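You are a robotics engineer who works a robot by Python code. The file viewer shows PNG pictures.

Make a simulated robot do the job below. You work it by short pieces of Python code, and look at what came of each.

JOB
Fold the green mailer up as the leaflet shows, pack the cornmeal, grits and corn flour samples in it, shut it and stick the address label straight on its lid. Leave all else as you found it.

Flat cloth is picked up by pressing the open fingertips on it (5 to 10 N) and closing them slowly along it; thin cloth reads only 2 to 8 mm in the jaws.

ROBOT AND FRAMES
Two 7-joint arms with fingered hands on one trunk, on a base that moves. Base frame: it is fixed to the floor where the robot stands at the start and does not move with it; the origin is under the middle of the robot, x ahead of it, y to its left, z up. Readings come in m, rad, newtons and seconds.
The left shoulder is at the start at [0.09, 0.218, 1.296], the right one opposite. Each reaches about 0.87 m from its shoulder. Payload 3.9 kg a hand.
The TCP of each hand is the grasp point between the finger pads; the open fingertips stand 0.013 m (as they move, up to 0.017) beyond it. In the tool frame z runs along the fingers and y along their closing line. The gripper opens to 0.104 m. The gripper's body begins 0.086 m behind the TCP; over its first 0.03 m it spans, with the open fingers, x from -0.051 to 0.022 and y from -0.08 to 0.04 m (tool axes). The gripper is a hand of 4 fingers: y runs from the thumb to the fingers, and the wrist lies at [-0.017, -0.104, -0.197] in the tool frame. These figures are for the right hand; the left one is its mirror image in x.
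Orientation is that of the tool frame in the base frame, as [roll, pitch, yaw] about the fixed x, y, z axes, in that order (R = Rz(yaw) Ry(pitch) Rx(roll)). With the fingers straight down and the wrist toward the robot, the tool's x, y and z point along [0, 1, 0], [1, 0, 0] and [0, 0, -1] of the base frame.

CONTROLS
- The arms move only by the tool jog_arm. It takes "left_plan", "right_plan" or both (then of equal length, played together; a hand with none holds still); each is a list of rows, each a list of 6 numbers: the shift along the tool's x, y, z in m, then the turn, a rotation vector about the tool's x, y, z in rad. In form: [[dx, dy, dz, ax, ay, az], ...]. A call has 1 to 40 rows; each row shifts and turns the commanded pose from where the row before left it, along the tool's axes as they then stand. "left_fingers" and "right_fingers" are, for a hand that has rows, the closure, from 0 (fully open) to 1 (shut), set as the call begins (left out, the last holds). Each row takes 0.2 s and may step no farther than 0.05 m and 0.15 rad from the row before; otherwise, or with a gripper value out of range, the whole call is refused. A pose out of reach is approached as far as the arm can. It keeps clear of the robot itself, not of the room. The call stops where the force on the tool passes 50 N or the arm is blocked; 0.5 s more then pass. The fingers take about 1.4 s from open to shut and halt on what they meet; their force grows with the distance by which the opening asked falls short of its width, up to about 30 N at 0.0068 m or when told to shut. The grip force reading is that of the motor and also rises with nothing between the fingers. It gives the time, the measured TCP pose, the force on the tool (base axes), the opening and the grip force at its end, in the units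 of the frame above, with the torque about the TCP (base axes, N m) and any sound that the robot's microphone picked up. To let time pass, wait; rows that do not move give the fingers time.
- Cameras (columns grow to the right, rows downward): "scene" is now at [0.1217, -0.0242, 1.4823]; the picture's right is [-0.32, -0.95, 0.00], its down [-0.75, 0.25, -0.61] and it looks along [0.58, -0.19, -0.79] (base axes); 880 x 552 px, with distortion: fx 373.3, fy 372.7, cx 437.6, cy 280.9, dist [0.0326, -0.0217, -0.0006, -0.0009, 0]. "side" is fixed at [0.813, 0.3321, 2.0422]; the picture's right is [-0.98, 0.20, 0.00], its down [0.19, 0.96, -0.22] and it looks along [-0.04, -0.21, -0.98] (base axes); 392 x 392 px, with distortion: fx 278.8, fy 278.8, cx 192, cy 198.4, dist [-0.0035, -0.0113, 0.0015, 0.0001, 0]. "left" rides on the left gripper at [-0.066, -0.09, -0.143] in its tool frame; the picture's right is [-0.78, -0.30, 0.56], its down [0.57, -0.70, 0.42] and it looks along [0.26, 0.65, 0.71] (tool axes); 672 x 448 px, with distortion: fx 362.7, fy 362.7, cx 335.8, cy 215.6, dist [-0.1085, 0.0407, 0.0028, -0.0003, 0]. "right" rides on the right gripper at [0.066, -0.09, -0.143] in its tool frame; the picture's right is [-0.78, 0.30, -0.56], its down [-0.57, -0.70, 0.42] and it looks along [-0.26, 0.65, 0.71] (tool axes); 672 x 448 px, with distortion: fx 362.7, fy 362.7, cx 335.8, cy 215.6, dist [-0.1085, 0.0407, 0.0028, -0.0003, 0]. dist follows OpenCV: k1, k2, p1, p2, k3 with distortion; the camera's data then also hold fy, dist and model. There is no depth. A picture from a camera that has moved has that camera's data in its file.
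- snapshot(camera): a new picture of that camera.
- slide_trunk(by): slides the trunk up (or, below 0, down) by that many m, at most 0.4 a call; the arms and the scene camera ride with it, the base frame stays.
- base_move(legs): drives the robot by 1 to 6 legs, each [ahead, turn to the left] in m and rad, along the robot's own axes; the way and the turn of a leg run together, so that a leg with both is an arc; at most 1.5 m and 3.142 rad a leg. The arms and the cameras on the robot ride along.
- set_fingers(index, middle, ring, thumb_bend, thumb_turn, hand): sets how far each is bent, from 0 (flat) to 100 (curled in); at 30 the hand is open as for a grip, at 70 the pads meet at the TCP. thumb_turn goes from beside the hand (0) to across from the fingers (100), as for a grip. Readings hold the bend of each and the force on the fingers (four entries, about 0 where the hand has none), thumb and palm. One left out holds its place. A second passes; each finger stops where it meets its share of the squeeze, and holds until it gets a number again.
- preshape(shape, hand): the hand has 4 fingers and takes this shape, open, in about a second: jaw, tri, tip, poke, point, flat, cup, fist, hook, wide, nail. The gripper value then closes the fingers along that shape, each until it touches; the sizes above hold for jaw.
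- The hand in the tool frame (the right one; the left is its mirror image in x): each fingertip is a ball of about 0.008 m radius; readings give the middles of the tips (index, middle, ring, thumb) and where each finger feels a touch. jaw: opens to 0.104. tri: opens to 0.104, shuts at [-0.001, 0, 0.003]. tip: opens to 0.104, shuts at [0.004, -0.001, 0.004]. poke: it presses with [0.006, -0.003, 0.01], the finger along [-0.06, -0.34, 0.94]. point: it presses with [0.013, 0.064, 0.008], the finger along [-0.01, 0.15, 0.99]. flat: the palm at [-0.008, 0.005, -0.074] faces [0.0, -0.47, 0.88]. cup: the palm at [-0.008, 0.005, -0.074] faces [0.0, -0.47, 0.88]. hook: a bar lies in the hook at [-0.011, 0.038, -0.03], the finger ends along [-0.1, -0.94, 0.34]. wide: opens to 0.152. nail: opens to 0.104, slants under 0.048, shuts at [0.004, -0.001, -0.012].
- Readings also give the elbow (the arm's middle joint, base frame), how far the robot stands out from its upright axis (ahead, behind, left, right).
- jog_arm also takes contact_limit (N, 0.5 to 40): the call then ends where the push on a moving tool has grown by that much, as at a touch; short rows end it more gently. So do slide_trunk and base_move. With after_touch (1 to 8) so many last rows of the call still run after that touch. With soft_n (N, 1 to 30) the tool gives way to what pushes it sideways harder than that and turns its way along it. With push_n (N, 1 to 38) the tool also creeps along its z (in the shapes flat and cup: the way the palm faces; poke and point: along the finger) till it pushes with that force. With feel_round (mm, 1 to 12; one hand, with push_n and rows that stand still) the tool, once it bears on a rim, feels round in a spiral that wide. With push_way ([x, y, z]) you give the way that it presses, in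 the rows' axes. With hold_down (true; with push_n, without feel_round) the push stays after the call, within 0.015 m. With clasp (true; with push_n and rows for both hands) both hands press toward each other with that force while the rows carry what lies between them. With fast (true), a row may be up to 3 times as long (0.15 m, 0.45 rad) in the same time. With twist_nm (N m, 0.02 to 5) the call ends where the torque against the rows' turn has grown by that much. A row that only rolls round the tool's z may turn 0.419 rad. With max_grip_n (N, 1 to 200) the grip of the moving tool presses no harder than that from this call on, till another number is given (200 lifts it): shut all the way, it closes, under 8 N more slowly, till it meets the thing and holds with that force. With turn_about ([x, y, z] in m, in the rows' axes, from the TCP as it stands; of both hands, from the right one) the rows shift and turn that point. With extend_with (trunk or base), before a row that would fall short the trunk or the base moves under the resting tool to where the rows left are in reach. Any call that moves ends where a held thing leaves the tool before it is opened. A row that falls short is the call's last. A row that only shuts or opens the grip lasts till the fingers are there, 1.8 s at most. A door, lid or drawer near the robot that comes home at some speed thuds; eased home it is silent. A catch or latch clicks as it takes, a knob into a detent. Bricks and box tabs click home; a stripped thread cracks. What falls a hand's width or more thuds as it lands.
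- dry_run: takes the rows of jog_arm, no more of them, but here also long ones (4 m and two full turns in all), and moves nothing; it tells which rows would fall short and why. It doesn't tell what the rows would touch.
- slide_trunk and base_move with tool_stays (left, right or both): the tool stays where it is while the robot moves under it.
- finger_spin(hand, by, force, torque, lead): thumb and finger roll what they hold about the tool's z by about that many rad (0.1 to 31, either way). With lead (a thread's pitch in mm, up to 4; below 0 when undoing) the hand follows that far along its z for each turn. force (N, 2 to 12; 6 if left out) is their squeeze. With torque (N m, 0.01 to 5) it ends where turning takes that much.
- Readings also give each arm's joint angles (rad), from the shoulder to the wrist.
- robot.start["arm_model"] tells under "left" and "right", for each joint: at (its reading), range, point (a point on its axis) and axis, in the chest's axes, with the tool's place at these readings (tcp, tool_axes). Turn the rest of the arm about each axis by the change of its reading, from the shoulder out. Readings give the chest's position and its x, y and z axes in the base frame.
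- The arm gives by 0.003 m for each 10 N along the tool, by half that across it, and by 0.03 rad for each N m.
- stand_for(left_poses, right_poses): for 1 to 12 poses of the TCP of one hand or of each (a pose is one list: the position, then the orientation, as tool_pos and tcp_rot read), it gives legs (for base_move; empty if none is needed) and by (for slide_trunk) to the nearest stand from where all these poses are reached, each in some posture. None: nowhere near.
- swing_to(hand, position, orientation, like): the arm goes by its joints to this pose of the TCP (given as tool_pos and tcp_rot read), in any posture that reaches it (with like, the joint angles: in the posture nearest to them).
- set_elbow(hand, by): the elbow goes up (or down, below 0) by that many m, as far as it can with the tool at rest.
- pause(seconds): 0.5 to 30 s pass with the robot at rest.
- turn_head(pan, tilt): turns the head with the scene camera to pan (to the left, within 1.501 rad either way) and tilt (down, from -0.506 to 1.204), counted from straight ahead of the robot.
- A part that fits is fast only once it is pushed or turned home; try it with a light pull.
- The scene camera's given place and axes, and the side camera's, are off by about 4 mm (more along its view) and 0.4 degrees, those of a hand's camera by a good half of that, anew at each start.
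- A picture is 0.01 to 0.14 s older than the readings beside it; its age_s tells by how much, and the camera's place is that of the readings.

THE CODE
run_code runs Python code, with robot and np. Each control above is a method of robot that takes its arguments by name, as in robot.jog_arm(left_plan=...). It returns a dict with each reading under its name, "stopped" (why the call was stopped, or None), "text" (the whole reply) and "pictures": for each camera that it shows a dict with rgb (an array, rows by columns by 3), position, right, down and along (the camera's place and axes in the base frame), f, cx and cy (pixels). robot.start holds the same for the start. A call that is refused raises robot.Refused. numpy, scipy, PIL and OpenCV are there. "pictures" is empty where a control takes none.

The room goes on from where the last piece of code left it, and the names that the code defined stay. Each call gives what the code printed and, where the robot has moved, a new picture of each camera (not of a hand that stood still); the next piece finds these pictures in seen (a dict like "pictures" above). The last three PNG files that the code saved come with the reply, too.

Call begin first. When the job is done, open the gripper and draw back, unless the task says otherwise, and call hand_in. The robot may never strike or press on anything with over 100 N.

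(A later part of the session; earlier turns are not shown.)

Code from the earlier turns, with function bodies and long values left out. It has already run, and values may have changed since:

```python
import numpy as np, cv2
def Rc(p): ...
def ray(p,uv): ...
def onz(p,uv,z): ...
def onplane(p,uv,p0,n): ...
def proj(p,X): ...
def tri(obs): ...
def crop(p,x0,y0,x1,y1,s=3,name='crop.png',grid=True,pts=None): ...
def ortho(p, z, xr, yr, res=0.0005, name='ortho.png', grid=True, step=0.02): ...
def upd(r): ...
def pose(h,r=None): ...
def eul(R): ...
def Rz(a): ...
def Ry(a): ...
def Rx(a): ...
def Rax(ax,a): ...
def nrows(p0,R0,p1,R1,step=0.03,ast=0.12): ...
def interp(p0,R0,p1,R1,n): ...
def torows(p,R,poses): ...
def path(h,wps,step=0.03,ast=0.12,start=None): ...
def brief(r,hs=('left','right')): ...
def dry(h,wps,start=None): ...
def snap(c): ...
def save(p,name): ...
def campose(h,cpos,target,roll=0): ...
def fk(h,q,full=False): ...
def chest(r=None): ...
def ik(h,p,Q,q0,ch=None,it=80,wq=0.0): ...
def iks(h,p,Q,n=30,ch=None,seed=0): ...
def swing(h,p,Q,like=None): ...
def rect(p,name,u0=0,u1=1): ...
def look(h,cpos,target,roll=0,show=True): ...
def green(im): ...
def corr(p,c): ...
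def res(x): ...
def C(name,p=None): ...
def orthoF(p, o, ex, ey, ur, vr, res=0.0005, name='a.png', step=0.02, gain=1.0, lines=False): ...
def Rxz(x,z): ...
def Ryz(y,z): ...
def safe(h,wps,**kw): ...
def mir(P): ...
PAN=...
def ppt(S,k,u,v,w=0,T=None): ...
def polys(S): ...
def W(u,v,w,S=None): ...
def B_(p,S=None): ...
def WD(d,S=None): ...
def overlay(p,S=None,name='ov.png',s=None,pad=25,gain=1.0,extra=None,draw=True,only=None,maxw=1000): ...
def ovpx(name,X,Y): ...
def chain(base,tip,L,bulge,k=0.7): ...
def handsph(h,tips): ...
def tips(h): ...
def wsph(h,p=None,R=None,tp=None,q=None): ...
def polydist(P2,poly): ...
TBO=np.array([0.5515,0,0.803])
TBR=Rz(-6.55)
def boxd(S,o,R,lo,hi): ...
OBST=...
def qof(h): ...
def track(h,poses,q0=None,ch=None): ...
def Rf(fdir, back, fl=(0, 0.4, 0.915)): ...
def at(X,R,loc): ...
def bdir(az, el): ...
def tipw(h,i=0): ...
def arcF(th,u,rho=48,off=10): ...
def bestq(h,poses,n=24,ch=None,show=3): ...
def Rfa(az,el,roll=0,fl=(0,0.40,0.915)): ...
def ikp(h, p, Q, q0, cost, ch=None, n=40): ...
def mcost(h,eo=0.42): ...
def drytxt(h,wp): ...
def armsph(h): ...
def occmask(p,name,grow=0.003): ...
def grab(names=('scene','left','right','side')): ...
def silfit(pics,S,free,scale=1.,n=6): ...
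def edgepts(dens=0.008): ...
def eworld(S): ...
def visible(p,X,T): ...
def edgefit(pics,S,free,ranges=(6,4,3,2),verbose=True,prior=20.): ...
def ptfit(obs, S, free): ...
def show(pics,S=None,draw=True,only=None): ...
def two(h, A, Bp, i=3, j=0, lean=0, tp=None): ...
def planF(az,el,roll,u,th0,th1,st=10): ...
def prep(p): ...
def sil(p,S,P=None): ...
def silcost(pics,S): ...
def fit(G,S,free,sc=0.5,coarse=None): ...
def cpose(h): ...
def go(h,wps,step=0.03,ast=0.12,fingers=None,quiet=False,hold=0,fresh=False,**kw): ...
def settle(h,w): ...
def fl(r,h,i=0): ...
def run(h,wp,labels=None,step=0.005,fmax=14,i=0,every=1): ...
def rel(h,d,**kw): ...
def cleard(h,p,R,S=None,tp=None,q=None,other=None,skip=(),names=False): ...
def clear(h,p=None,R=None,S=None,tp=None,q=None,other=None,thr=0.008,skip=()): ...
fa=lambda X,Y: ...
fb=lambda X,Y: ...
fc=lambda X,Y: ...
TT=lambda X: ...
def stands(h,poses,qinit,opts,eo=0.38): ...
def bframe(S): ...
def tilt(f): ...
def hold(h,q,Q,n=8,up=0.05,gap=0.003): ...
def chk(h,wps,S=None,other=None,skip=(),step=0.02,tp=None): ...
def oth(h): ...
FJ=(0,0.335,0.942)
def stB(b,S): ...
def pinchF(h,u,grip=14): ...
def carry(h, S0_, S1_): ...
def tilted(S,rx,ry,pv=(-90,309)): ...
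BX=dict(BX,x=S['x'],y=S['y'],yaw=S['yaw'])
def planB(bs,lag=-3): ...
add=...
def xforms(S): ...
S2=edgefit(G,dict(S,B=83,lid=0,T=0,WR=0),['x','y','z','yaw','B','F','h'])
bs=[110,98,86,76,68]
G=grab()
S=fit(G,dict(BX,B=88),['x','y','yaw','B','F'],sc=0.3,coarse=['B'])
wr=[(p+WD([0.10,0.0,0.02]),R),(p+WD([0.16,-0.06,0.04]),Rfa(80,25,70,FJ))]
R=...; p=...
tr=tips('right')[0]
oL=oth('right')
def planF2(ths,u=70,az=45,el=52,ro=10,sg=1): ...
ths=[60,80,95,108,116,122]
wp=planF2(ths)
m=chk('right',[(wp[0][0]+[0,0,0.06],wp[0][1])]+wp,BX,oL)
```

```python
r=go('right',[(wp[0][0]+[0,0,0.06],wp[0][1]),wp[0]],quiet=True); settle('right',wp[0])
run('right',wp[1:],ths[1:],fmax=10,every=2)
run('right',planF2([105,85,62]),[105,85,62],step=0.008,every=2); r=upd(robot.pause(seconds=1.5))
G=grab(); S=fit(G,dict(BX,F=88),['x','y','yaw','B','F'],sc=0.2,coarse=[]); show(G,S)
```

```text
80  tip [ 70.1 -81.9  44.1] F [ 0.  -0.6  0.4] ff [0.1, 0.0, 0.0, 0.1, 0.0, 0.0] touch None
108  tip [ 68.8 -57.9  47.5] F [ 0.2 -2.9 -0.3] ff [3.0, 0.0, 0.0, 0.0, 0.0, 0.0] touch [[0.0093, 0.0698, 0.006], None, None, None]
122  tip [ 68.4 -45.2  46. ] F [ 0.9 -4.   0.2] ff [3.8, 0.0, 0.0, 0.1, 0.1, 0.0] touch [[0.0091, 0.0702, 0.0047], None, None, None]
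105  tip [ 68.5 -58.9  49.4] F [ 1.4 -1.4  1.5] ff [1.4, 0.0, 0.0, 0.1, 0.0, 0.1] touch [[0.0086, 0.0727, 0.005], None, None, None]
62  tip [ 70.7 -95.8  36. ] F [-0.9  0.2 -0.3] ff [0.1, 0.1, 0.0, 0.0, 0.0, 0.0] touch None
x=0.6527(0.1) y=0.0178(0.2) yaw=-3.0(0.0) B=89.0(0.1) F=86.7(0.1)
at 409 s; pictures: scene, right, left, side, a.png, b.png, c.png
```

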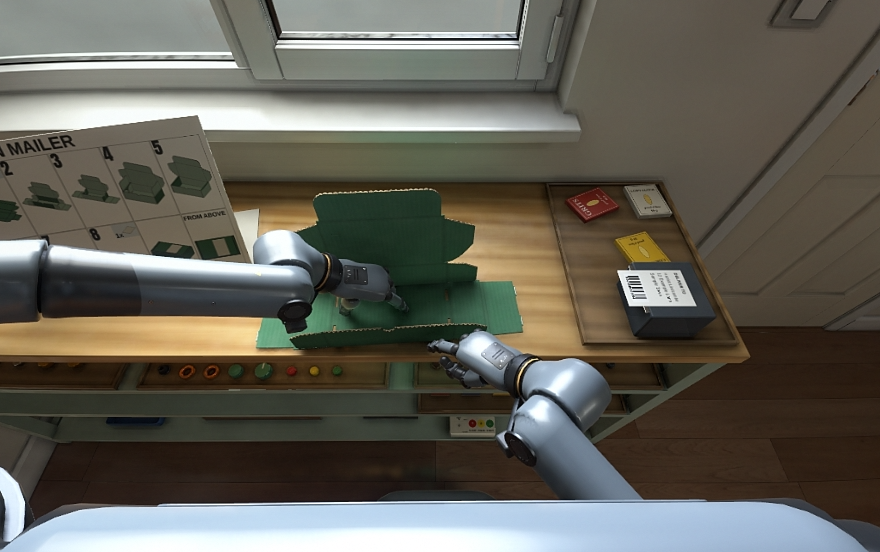

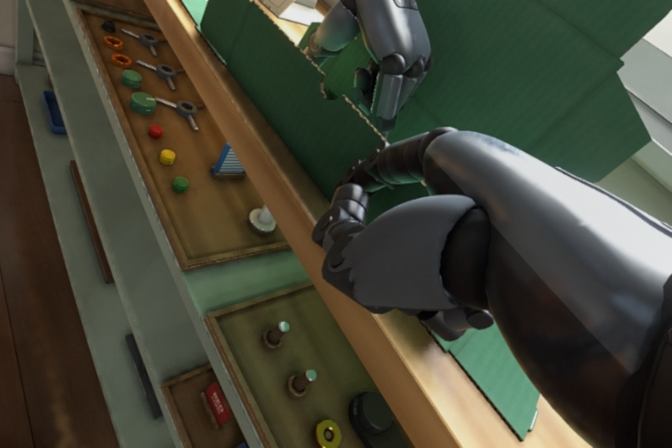

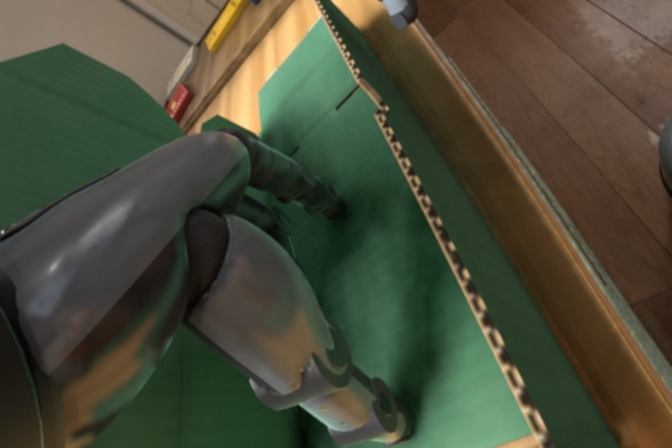

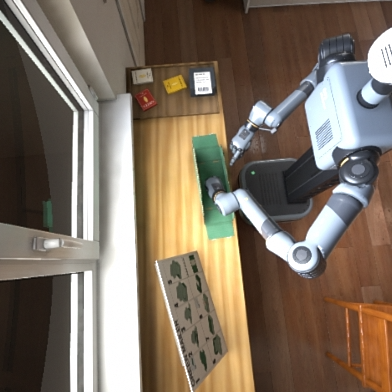

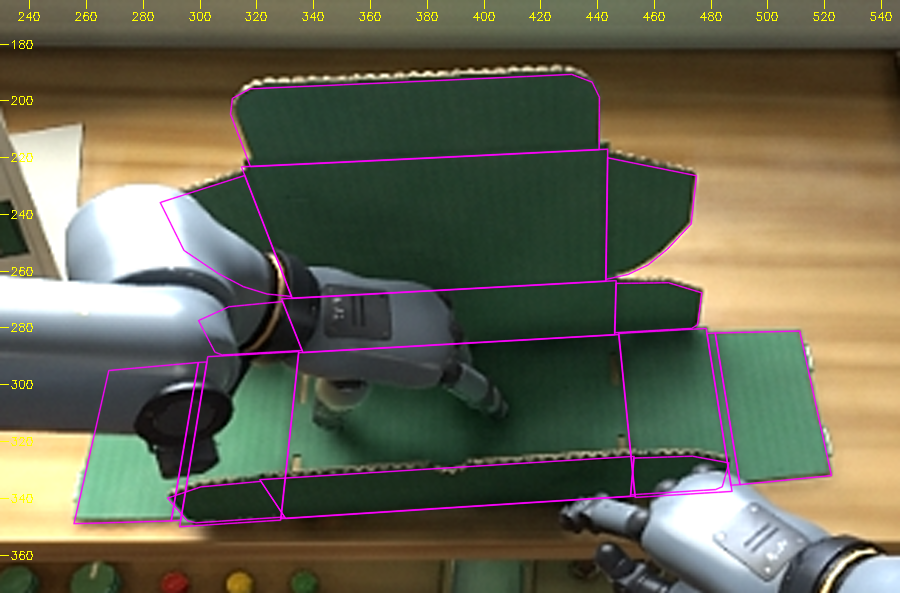

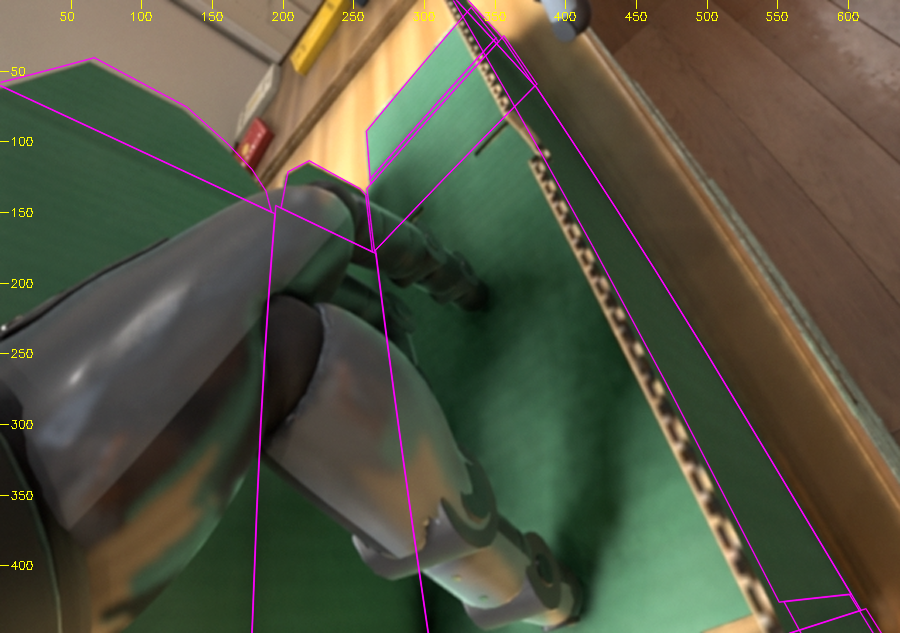

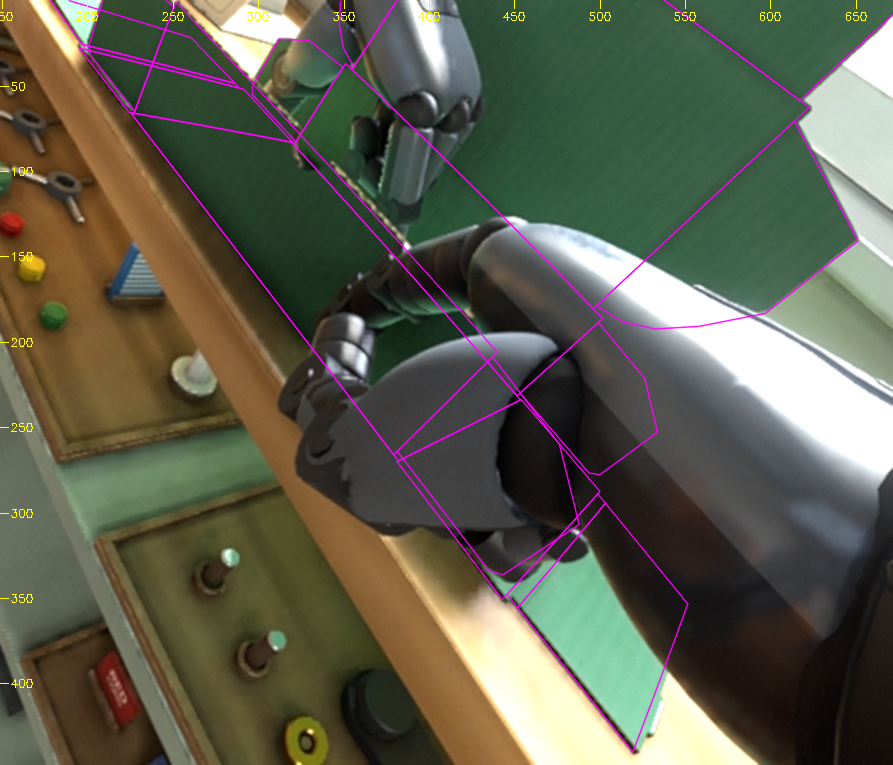

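```python
BX.update(x=S['x'],y=S['y'],yaw=-2.8,F=89.5,B=88.5)
def planE(k,ths,az0,az1,el=45,ro=0,rad=42,w=22,tp=None,off=10.5):
    su=1 if k[1]=='R' else -1; sv=1 if k[0]=='B' else -1; wp=[]
    for th in ths:
        X=ppt(dict(BX,**{k:th}),k,su*(112+rad),sv*(64.5+w),-off)
        wp.append(at(X,Rfa(su*(az0+(az1-az0)*np.clip(th/122,0,1)),el,su*ro),tr if tp is None else tp))
    return wp
ths=[-15,0,20,40,60,80,100,112,122]; oL=oth('right')
for k,a0,a1,ro in [('FR',35,85,10),('BR',100,80,0)]:
    wp=planE(k,ths,a0,a1,48,ro)
    S=dict(BX,FR=92 if k=='BR' else 0)
    for w,t,a in zip(wp,ths,track('right',wp)): print(k,t,clear('right',*w,dict(S,**{k:max(t,0)}),other=oL,q=a[0]),round(a[2],2))
    print(drytxt('right',wp))
```

```text
FR -15  0.22
FR 0 FR/idxT:1 0.23
FR 20 FR/idxT:1 0.27
FR 40 FR/idxT:1 0.32
FR 60 FR/idxT:1 0.39
FR 80 FR/idxT:1 0.48
FR 100 FR/idxT:1 0.59
FR 112 FR/idxT:1 0.65
FR 122 FR/idxT:1 0.71
every row is in reach
BR -15  0.54
BR 0 BR/idxT:1 0.56
BR 20 BR/idxT:1 0.65
BR 40 BR/idxT:1 0.75
BR 60 BR/idxT:1 0.84
BR 80 BR/idxT:1 0.93
BR 100 BR/idxT:1 0.93
BR 112 BR/idxT:1 0.89
BR 122 BR/idxT:1 0.86
every row is in reach
at 411 s; pictures: scene, side
```

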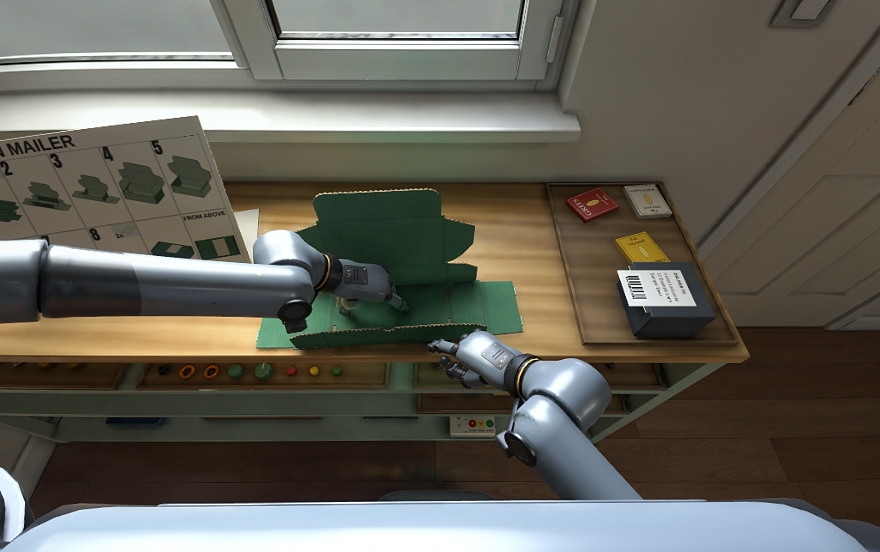

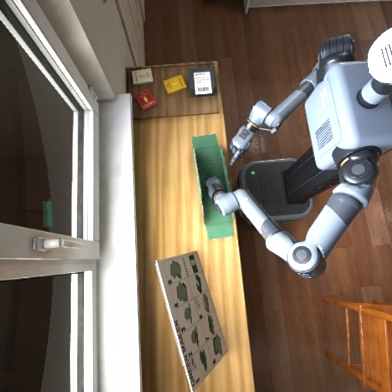

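```python
tr=tips('right')[0]; wp=planE('FR',ths,35,85,48,10)
m=chk('right',[at(W(150,-100,30),wp[0][1],tr),wp[0]],BX,oL)
r=go('right',[at(W(150,-100,30),wp[0][1],tr),wp[0]],quiet=True,step=0.015); settle('right',wp[0])
run('right',wp[1:],ths[1:],fmax=8)
back=planE('FR',[105,85],35,85,48,10)+[at(W(190,-20,45),wp[-1][1],tr)]
run('right',back,step=0.008,every=3); r=upd(robot.pause(seconds=1))
G=grab(); S=fit(G,dict(BX,FR=92),['x','y','yaw','FR','F'],sc=0.4,coarse=['FR']); show([G[0],G[2]],S,only=['base','R','F','B','FR','BR'])
```

```text
chk right  | every row is in reach
0  tip [155.1 -75.4  23.7] F [ 0.4 -0.1 -0.3] ff [0.1, 0.0, 0.0, 0.0, 0.0, 0.0] touch None
20  tip [156.6 -60.3  23.4] F [ 0.1 -0.7  0. ] ff [1.1, 0.1, 0.1, 0.1, 0.0, 0.0] touch [[0.0089, 0.0699, 0.0063], None, None, None]
40  tip [153.3 -44.9  23. ] F [ 0.4 -1.5 -0.2] ff [1.0, 0.0, 0.0, 0.0, 0.0, 0.1] touch [[0.0085, 0.0702, 0.0055], None, None, None]
60  tip [142.6 -34.3  21.7] F [ 1.  -1.5  0.4] ff [1.3, 0.1, 0.1, 0.0, 0.1, 0.0] touch [[0.0181, 0.069, 0.0062], None, None, None]
80  tip [129.1 -25.3  21.4] F [ 0.9 -0.1 -0.1] ff [1.1, 0.0, 0.0, 0.0, 0.1, 0.0] touch [[0.0184, 0.0694, 0.0063], None, None, None]
100  tip [115.1 -19.7  22.3] F [ 0.7  0.9 -0.9] ff [0.8, 0.0, 0.0, 0.0, 0.0, 0.1] touch [[0.0184, 0.0693, 0.0057], None, None, None]
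112  tip [106.4 -21.7  22.2] F [0.7 0.4 0. ] ff [0.9, 0.1, 0.0, 0.0, 0.1, 0.0] touch [[0.0177, 0.0688, 0.0062], None, None, None]
122  tip [ 97.2 -23.4  22.6] F [-0.3  0.5 -0.3] ff [1.0, 0.0, 0.1, 0.1, 0.1, 0.0] touch [[0.0175, 0.0696, 0.006], None, None, None]
0  tip [112.1 -22.2  22.9] F [ 0.6 -0.6  0.2] ff [0.4, 0.0, 0.0, 0.0, 0.0, 0.0] touch [[0.0173, 0.0702, 0.0062], None, None, None]
2  tip [190.9 -20.9  45.3] F [-0.7 -0.4  0.3] ff [0.0, 0.0, 0.0, 0.1, 0.1, 0.0] touch None
x=0.6531(0.1) y=0.0163(0.1) yaw=-2.6(0.0) FR=82.7(0.5) F=87.0(0.1)
at 433 s; pictures: scene, right, side, a.png, b.png
```

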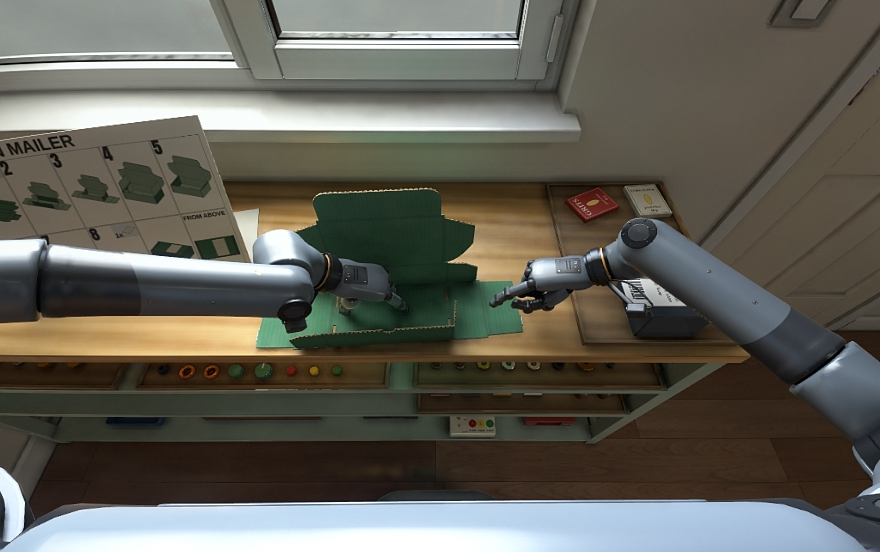

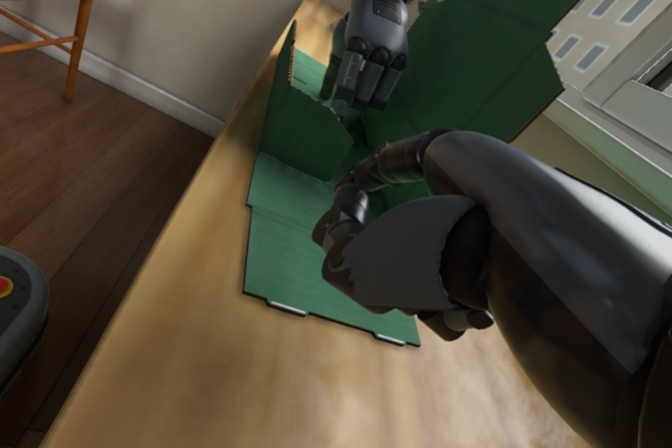

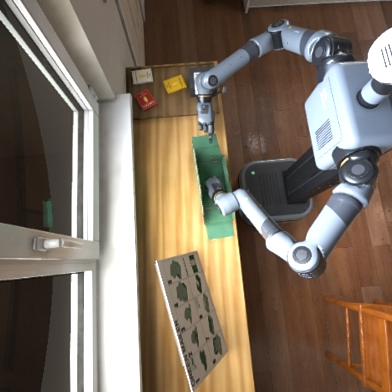

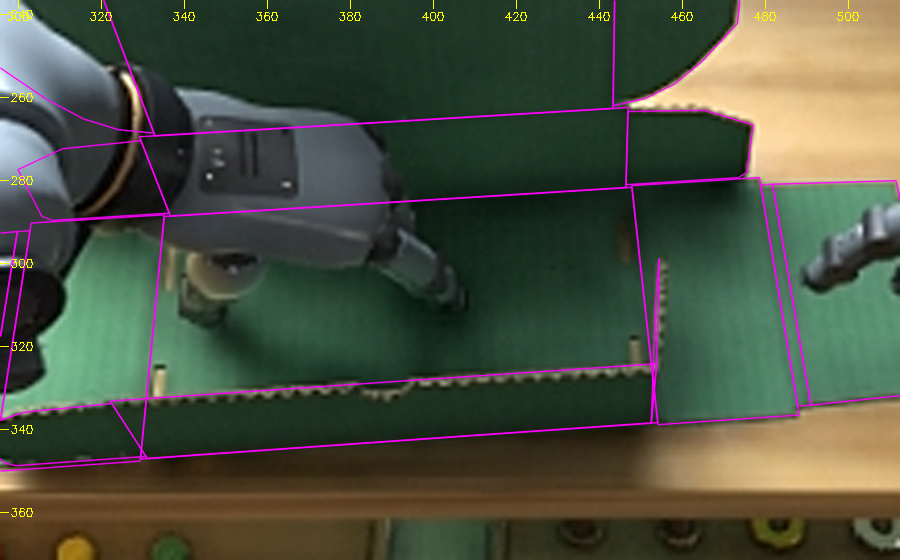

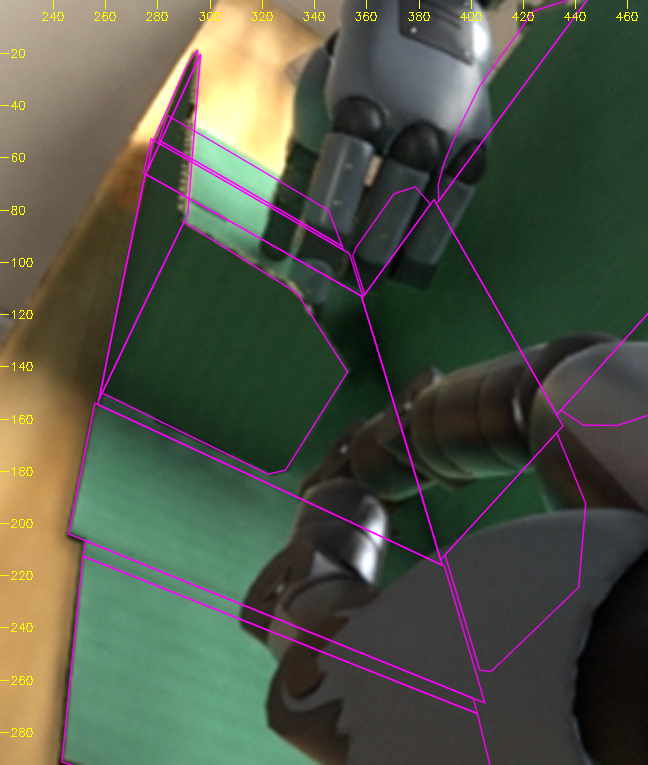

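```python
BX.update(FR=82.)
t2=[70,90,105,118,126,133]; wp=planE('FR',t2,35,85,48,10); oL=oth('right'); print(clear('right',*wp[-1],dict(BX,FR=133),other=oL))
run('right',wp,t2,fmax=8,every=5,step=0.007)
run('right',planE('FR',[110,88],35,85,48,10)+[at(W(195,-20,45),wp[-1][1],tr)],step=0.008,every=3)
BX.update(FR=92.)
ths=[-18,0,20,40,60,80,100,112,124,133]; wp=planE('BR',ths,100,80,48,0)
pre=[at(W(205,50,45),wp[0][1],tr),at(W(200,92,30),wp[0][1],tr),wp[0]]
m=chk('right',pre,BX,oL); print(clear('right',*wp[-1],dict(BX,BR=133),other=oL))
if m['ok']:
    r=go('right',pre,quiet=True,step=0.015); settle('right',wp[0])
    run('right',wp[1:],ths[1:],fmax=8,every=2)
    run('right',planE('BR',[110,88],100,80,48,0)+[at(W(195,10,55),wp[-1][1],tr)],step=0.008,every=3); r=upd(robot.pause(seconds=1))
    G=grab(); S=fit(G,dict(BX,BR=92),['x','y','yaw','FR','BR','F','B'],sc=0.3,coarse=['FR','BR']); show([G[0],G[2]],S,only=['base','R','F','B','FR','BR'])
```

```text
FR/idxT:2
70  tip [137.9 -29.5  23.7] F [-0.7 -0.  -0.1] ff [0.0, 0.0, 0.1, 0.0, 0.0, 0.0] touch None
133  tip [ 88.8 -23.1  24.2] F [ 0.7 -0.3  0.5] ff [0.8, 0.1, 0.0, 0.0, 0.0, 0.0] touch [[0.0177, 0.071, 0.0047], None, None, None]
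0  tip [108.5 -22.1  21.3] F [0.5 0.  0. ] ff [0.3, 0.0, 0.0, 0.1, 0.0, 0.0] touch None
2  tip [196.3 -19.8  44.2] F [-0.4  1.   0.9] ff [0.0, 0.0, 0.1, 0.1, 0.1, 0.1] touch None
chk right  | right hand would fall short: row 2 (row 2: the arm is stretched; short by 0.006 m and 0.0 rad; another posture of the arm reaches the last pose; with extend_with the robot looks for a place from which the rows are in reach)
BR/idxT:2 WR/ring1:2
at 448 s; pictures: scene, right, side
```

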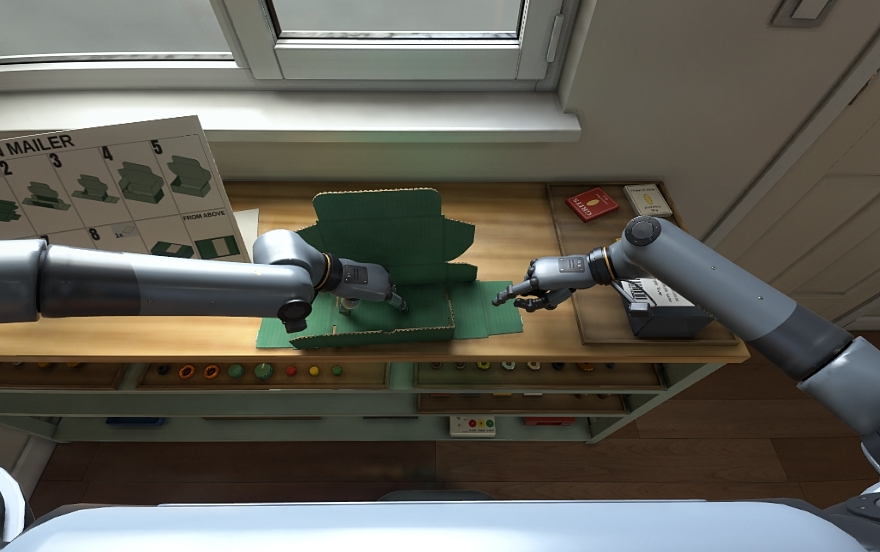

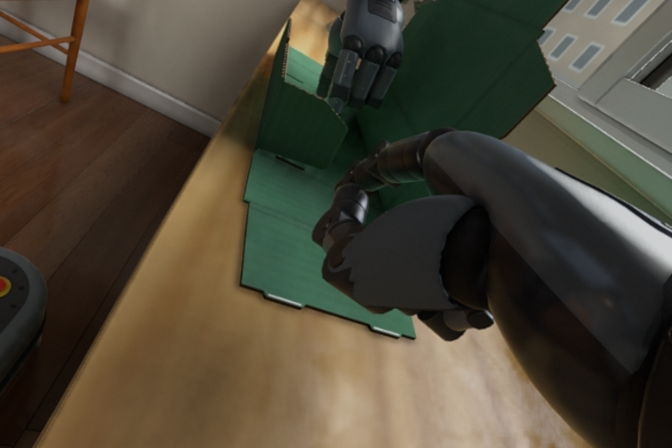

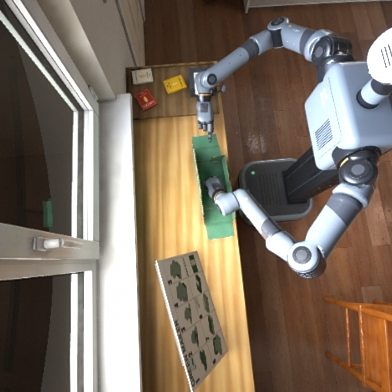

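```python
ths=[-15,0,20,40,60,80,100,112,124,133]; A=(90,68,48,15); wp=planE('BR',ths,*A)
pre=[at(W(200,40,45),wp[0][1],tr),at(W(192,88,30),wp[0][1],tr),wp[0]]
m=chk('right',pre,BX,oL)
for w,t in zip(wp,ths): print(t,clear('right',*w,dict(BX,BR=max(0,t)),other=oL),end=' | ')
if m['ok']:
    r=go('right',pre,quiet=True,step=0.015); settle('right',wp[0])
    run('right',wp[1:],ths[1:],fmax=8,every=2)
    run('right',planE('BR',[110,88],*A)+[at(W(195,10,55),wp[-1][1],tr)],step=0.008,every=3); r=upd(robot.pause(seconds=1))
    G=grab(); S=fit(G,dict(BX,BR=92),['x','y','yaw','FR','BR','F','B'],sc=0.3,coarse=['FR','BR']); show([G[0],G[2]],S,only=['base','R','F','B','FR','BR'])
```

```text
chk right  | every row is in reach
-15  | 0 BR/idxT:1 | 20 BR/idxT:1 | 40 BR/idxT:1 | 60 BR/idxT:2 | 80 BR/idxT:2 | 100 BR/idxT:2 | 112 BR/idxT:2 | 124 BR/idxT:3 | 133 FR/thT:5 BR/idxT:3 | 0  tip [156.6  76.6  19.7] F [-0.3 -0.7 -0.2] ff [0.1, 0.0, 0.0, 0.0, 0.1, 0.1] touch None
40  tip [152.1  47.3  22.4] F [-0.2  1.7  0.7] ff [1.1, 0.1, 0.1, 0.0, 0.1, 0.0] touch [[0.0174, 0.0673, 0.005], None, None, None]
80  tip [133.   26.9  21.9] F [ 1.1 -0.  -0.5] ff [1.0, 0.0, 0.0, 0.1, 0.0, 0.0] touch [[0.0181, 0.0692, 0.0065], None, None, None]
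112  tip [108.   24.   21.4] F [ 0.7 -0.2  0.6] ff [0.8, 0.1, 0.0, 0.0, 0.0, 0.0] touch [[0.0181, 0.0686, 0.0055], None, None, None]
133  tip [91.9 27.3 21. ] F [ 0.6 -0.5  0. ] ff [1.3, 0.0, 0.0, 0.0, 0.1, 0.0] touch [[0.0088, 0.0696, 0.006], None, None, None]
0  tip [107.4  25.1  22.6] F [-0.2 -0.6  0.9] ff [0.2, 0.0, 0.0, 0.0, 0.0, 0.0] touch [[0.0182, 0.07, 0.0047], None, None, None]
2  tip [196.   10.9  53.2] F [-0.2  0.6 -0.1] ff [0.0, 0.0, 0.0, 0.0, 0.0, 0.0] touch None
x=0.6533(0.1) y=0.0159(0.1) yaw=-3.0(0.0) FR=94.2(0.7) BR=137.5(2.3) F=84.8(0.1) B=85.6(0.2)
at 473 s; pictures: scene, right, side, a.png, b.png
```

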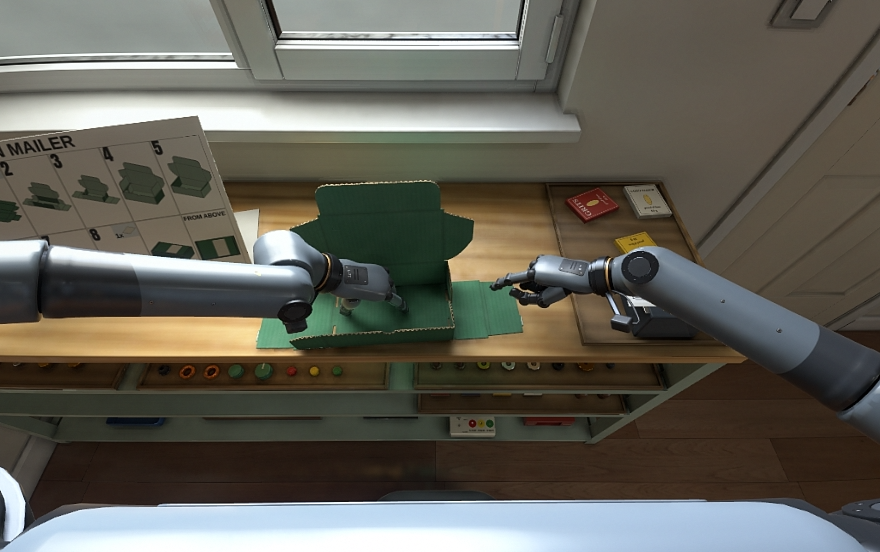

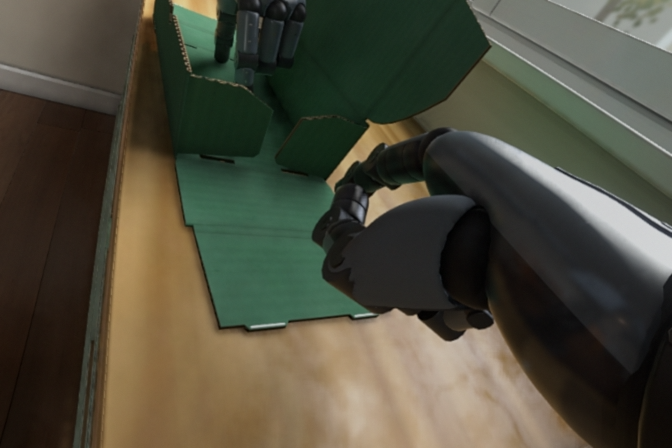

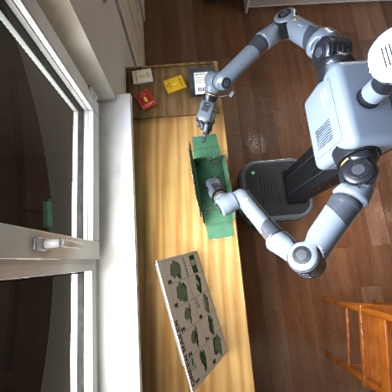

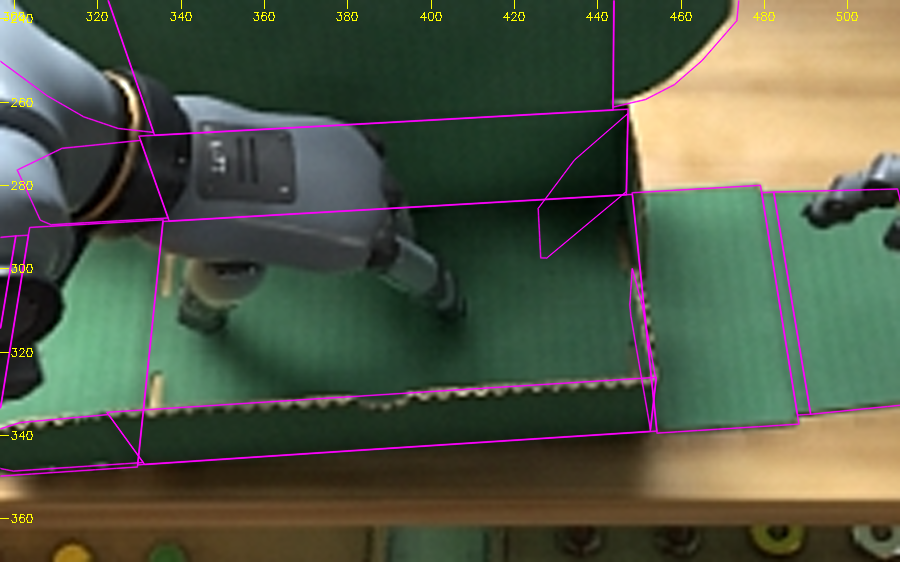

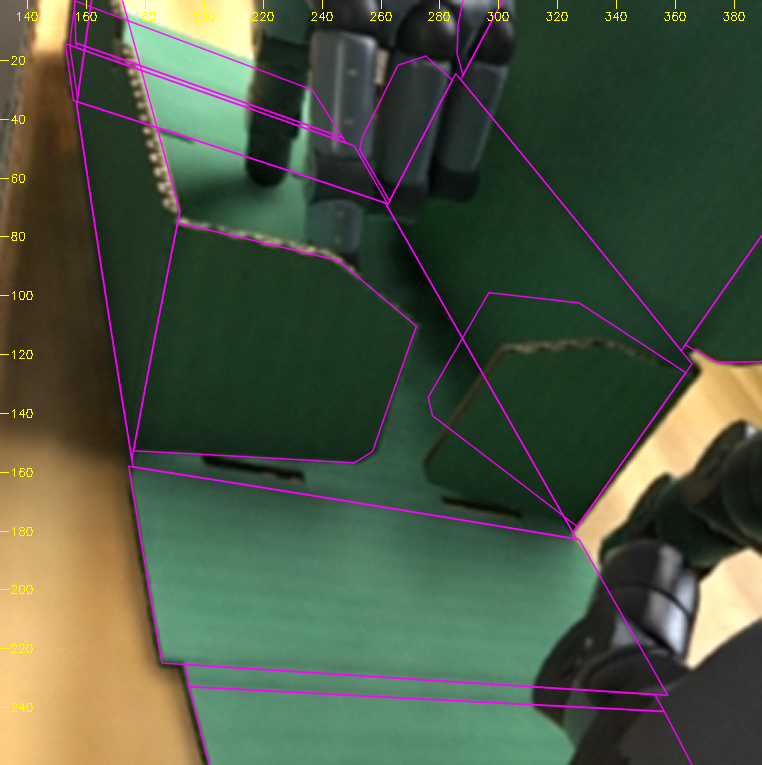

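```python
S=edgefit(G,dict(S,BR=90),['x','y','yaw','FR','BR','F','B']); BX.update(S)
add=r'''
OBST.pop('leaf',None)
_e1=np.array([0.7782-0.7319,0.2971-0.7042,0]); _L1=np.linalg.norm(_e1); _e1/=_L1; _e2=np.array([0.8496-0.7319,0.7023-0.7042,0.268]); _e2-=_e1*(_e2@_e1); _L2=np.linalg.norm(_e2); _e2/=_L2
OBB={'leaf':(np.array([0.7319,0.7042,0.805]),np.stack([_e1,_e2,np.cross(_e1,_e2)],1),[-0.005,-0.01,-0.12],[_L1+0.006,_L2+0.01,0.006])}
def cleard(h,p,R,S=None,tp=None,q=None,other=None,skip=(),names=False):
    s,N=wsph(h,p,R,tp,q); out={}
    k_=~np.isin(N,skip); s=s[k_]; N=N[k_]
    def put(k,d): i=d.argmin(); out[k]=(d[i],N[i]) if names else d[i]
    if S is not None:
        for k,(Rk,tk) in xforms(S).items():
            L=(s[:,:3]-tk)@Rk; put(k,np.hypot(polydist(L[:,:2],PAN[k][3]),L[:,2])-0.0015-s[:,3])
    for k,(lo,hi) in OBST.items(): put(k,boxd(s,TBO,TBR,lo,hi))
    for k,(o,Rr,lo,hi) in OBB.items(): put(k,boxd(s,o,Rr,lo,hi))
    if other is not None:
        s2=other[0]; put('other',(np.linalg.norm(s[:,None,:3]-s2[None,:,:3],axis=2)-s[:,None,3]-s2[None,:,3]).min(1))
    return out
def lift(h,dz=0.09,d=(0,0,0)):
    p,R=pose(h); return go(h,[(p+[0,0,0.03],R),(p+[0,0,dz]+WD(d),R)],quiet=True,fresh=True)
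def shape(h,s):
    r=upd(robot.preshape(shape=s,hand=h)); r=upd(robot.pause(seconds=0.7)); return tips(h)
'''
open('lib8.py','a').write(add); exec(add)
print(OBB['leaf'][1])
# right hand into the holding shape while the left still holds
p,R=cpose('right'); go('right',[(p+[0,0,0.07],R)],quiet=True); trh=shape('right','tip')
qR,QR=two('right',W(80,2,9),W(-40,2,9),lean=-10)
print('R hold',clear('right',qR,QR,BX),B_(qR+QR@np.array([0,0,-0.1])))
oR=wsph('right',qR,QR); tlp=np.array([[-0.0128,0.0629,-0.0008],[0.0106,-0.0073,-0.0556],[0.0304,-0.0097,-0.0627],[-0.0186,0.0299,-0.0279]])
ths=[-15,0,20,40,60,80,100,112,124,133]
for k,A in [('FL',(35,85,48,10)),('BL',(88,68,50,15))]:
    wp=planE(k,ths,*A,tp=tlp[0]); q1=ikp('left',*wp[0],qof('left'),mcost('left',0.38),n=8)
    for w,t,a in zip(wp,ths,track('left',wp,q1)): print(k,t,clear('left',*w,dict(BX,**{k:max(t,0)}),tp=tlp,other=oR,q=a[0]),round(a[2],2),round(a[1],3))
```

```text
x=0.6531(0.1) y=0.0164(0.1) yaw=-2.9(0.0) FR=93.8(0.7) BR=88.3(0.6) F=85.0(0.1) B=83.9(0.1)
[[ 0.113   0.3968 -0.9109]
 [-0.9936  0.0451 -0.1036]
 [ 0.      0.9168  0.3993]]
R hold base/thT:-1 table/thT:2 [ 21.388   -9.2295 110.5379]
FL -15  0.36 0.0
FL 0 FL/idxT:1 0.4 0.0
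FL 20 FL/idxT:1 0.51 0.0
FL 40 FL/idxT:1 0.66 0.0
FL 60 FL/idxT:1 0.77 0.0
FL 80 FL/idxT:1 0.87 0.0
FL 100 FL/idxT:1 0.96 0.0
FL 112 FL/idxT:1 1.02 0.0
FL 124 FL/idxT:1 1.06 0.0
FL 133 FL/idxT:1 1.04 0.0
BL -15 BL/thT:7 leaf/wrist:11 0.79 0.0
BL 0 BL/idx2:-1 leaf/wrist:20 0.79 0.0
BL 20 BL/idxT:1 0.77 0.0
BL 40 BL/idxT:1 0.75 0.0
BL 60 BL/idxT:1 0.76 0.0
BL 80 BL/idxT:1 0.78 0.0
BL 100 BL/idxT:1 0.69 0.0
BL 112 BL/idxT:1 0.64 0.0
BL 124 BL/idxT:1 0.61 0.0
BL 133 BL/idxT:1 0.61 0.0
at 478 s; pictures: scene, right, side
```

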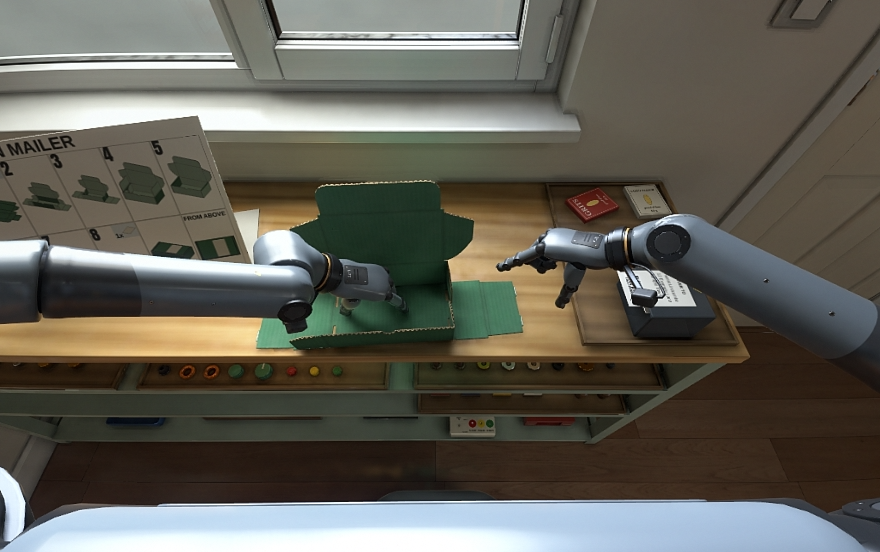

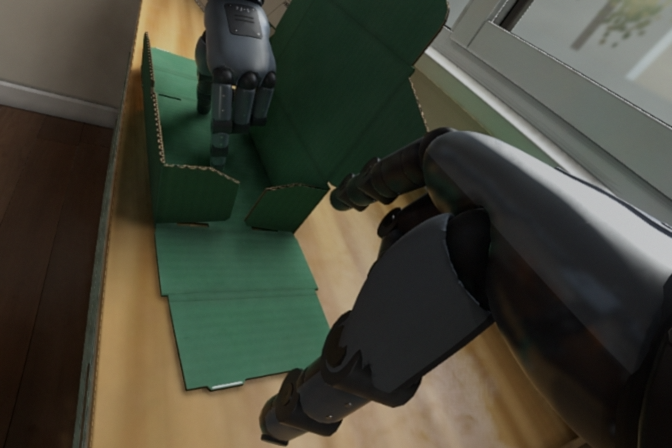

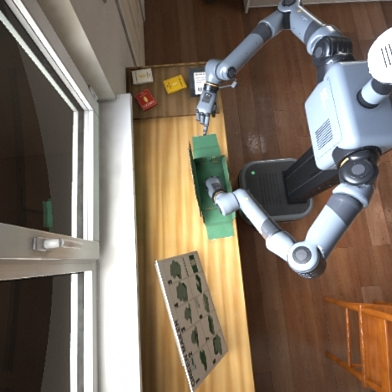

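```python
add=r'''
def slide(h,d,dyaw=0,n=6):
    # slide the pressed box by d (world), turning it about its middle
    global BX
    p,R=pose(h); o=W(0,0,0); M=Rz(dyaw); w=(o+np.array([d[0],d[1],0])+M@(p-o),M@R)
    pw=[float(a) for a in R.T@[0,0,-1]]
    upd(robot.jog_arm(**{h+'_plan':[[0]*6]*4},push_n=n,push_way=pw)); p2,R2=pose(h); w=(np.r_[w[0][:2],p2[2]],M@R2)
    r=go(h,[w],step=0.006,ast=0.03,fresh=True,quiet=True,push_n=n,push_way=pw,hold=2)
    BX=dict(BX,x=BX['x']+d[0],y=BX['y']+d[1],yaw=BX['yaw']+dyaw); print('slide',r['stopped'],r[h+'_wrist_force']); return r
'''
open('lib8.py','a').write(add); exec(add)
p,R=cpose('right'); go('right',[(p+[0,-0.06,0.04],R)],quiet=True)
slide('left',[-0.004,-0.065],-2)
lift('left',0.10,(-0.06,-0.01,0)); tlp=shape('left','point')
G=grab(); BX=edgefit(G,BX,['x','y','yaw','FR','BR','F','B'],ranges=(10,7,5,3,2)); show(G[:1])
qR,QR=two('right',W(78,2,9),W(-42,2,9),lean=-10)
m=chk('right',[(qR+[0,0,0.11],QR),(qR+[0,0,0.004],QR)],BX,oth('right'))
```

```text
slide None [0.1, 1.6, 5.8]
x=0.6516(0.1) y=-0.0488(0.2) yaw=-3.6(0.1) FR=-77.0(2.3) BR=99.8(2.0) F=82.3(0.2) B=84.2(0.1)
chk right base/thT:3 table/thT:6 other/idx1:-12 | every row is in reach
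at 492 s; pictures: scene, right, left, side, a.png
```

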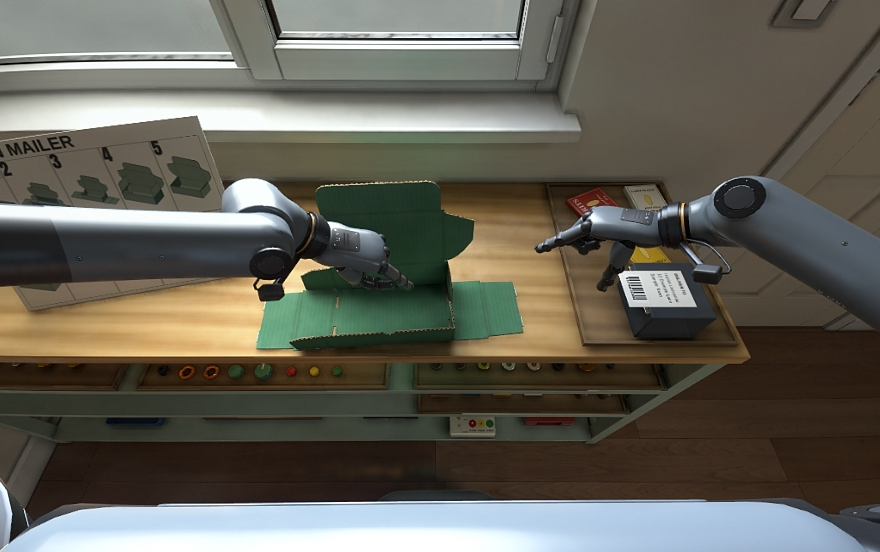

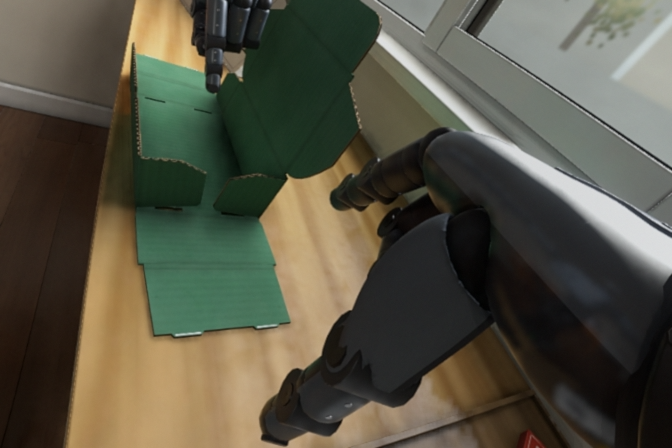

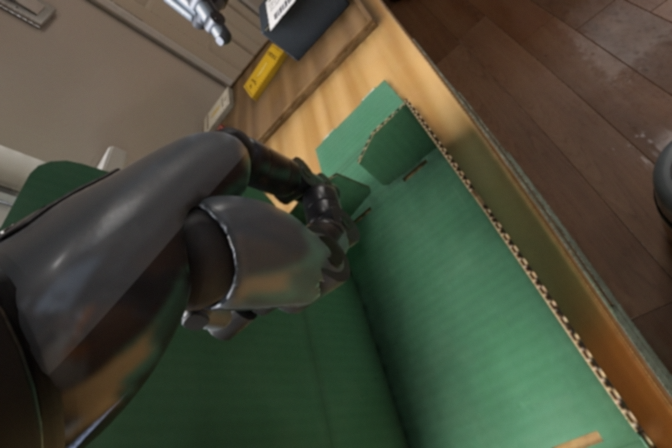

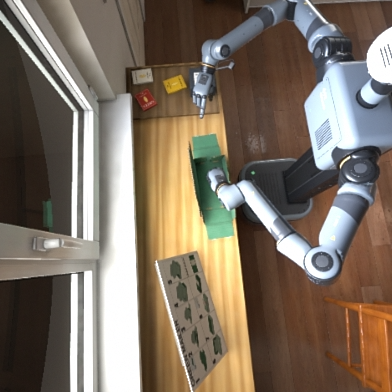

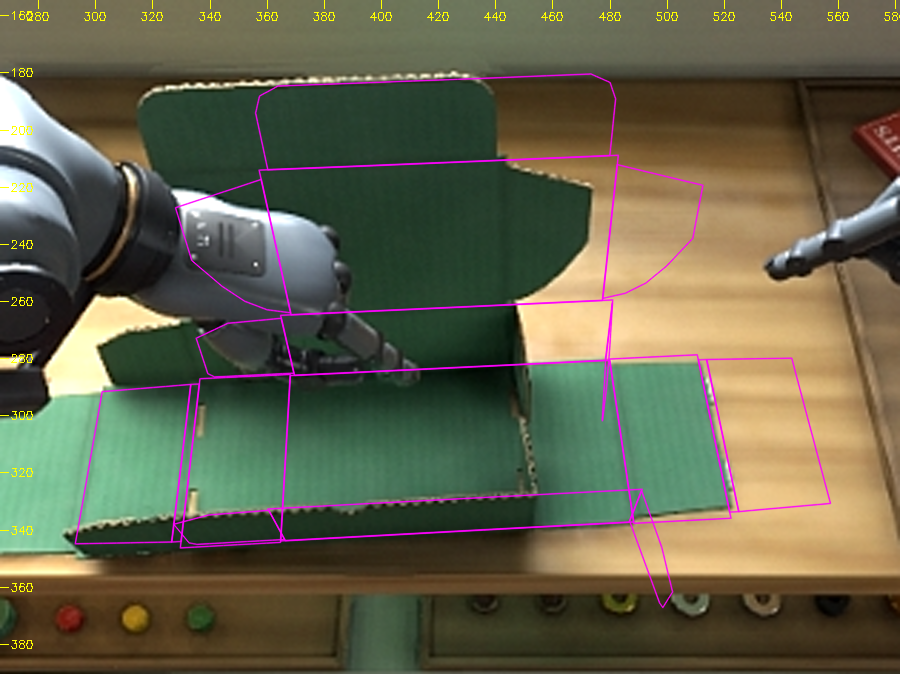

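```python
BX=edgefit(G,dict(BX,x=0.6531,y=0.0164,yaw=-2.9,FR=93,BR=89,F=86,B=85),['x','y','yaw','FR','BR','F','B']); show(G[:1])
tlp=tips('left'); print(tlp)
qR,QR=two('right',W(80,2,9),W(-40,2,9),lean=-10); oR=wsph('right',qR,QR)
for A in [(86,68,58,15),(84,68,60,25),(88,68,62,0)]:
    wp=planE('BL',ths,*A,tp=tlp[0])
    print(A,[clear('left',*w,dict(BX,BL=max(t,0)),other=oR) for w,t in zip(wp,ths)])
```

```text
x=0.6538(0.1) y=0.0165(0.1) yaw=-3.3(0.0) FR=93.0(0.6) BR=88.1(0.6) F=84.1(0.2) B=84.1(0.1)
[[-0.0118  0.0597  0.0021]
 [ 0.0111 -0.0065 -0.0557]
 [ 0.03   -0.0093 -0.0612]
 [-0.0181  0.0298 -0.0256]]
(86, 68, 58, 15) ['BL/thT:1', 'BL/idx2:-2', 'BL/idxT:1', 'BL/idxT:1', 'BL/idxT:1', 'BL/idxT:1', 'BL/idxT:1', 'BL/idxT:1', 'BL/idxT:1', 'BL/idxT:1']
(84, 68, 60, 25) ['BL/thT:-3', 'BL/idx2:-3', 'BL/idxT:1', 'BL/idxT:1', 'BL/idxT:1', 'BL/idxT:1', 'BL/idxT:1', 'BL/idxT:1', 'BL/idxT:1', 'BL/idxT:1']
(88, 68, 62, 0) ['BL/thT:5 leaf/wrist:15', 'BL/idx2:-2 leaf/wrist:24', 'BL/idxT:1', 'BL/idxT:1', 'BL/idxT:1', 'BL/idxT:1', 'BL/idxT:1', 'BL/idxT:1', 'BL/idxT:1', 'BL/idxT:1 WL/ring1:7']
at 492 s; pictures: a.png
```

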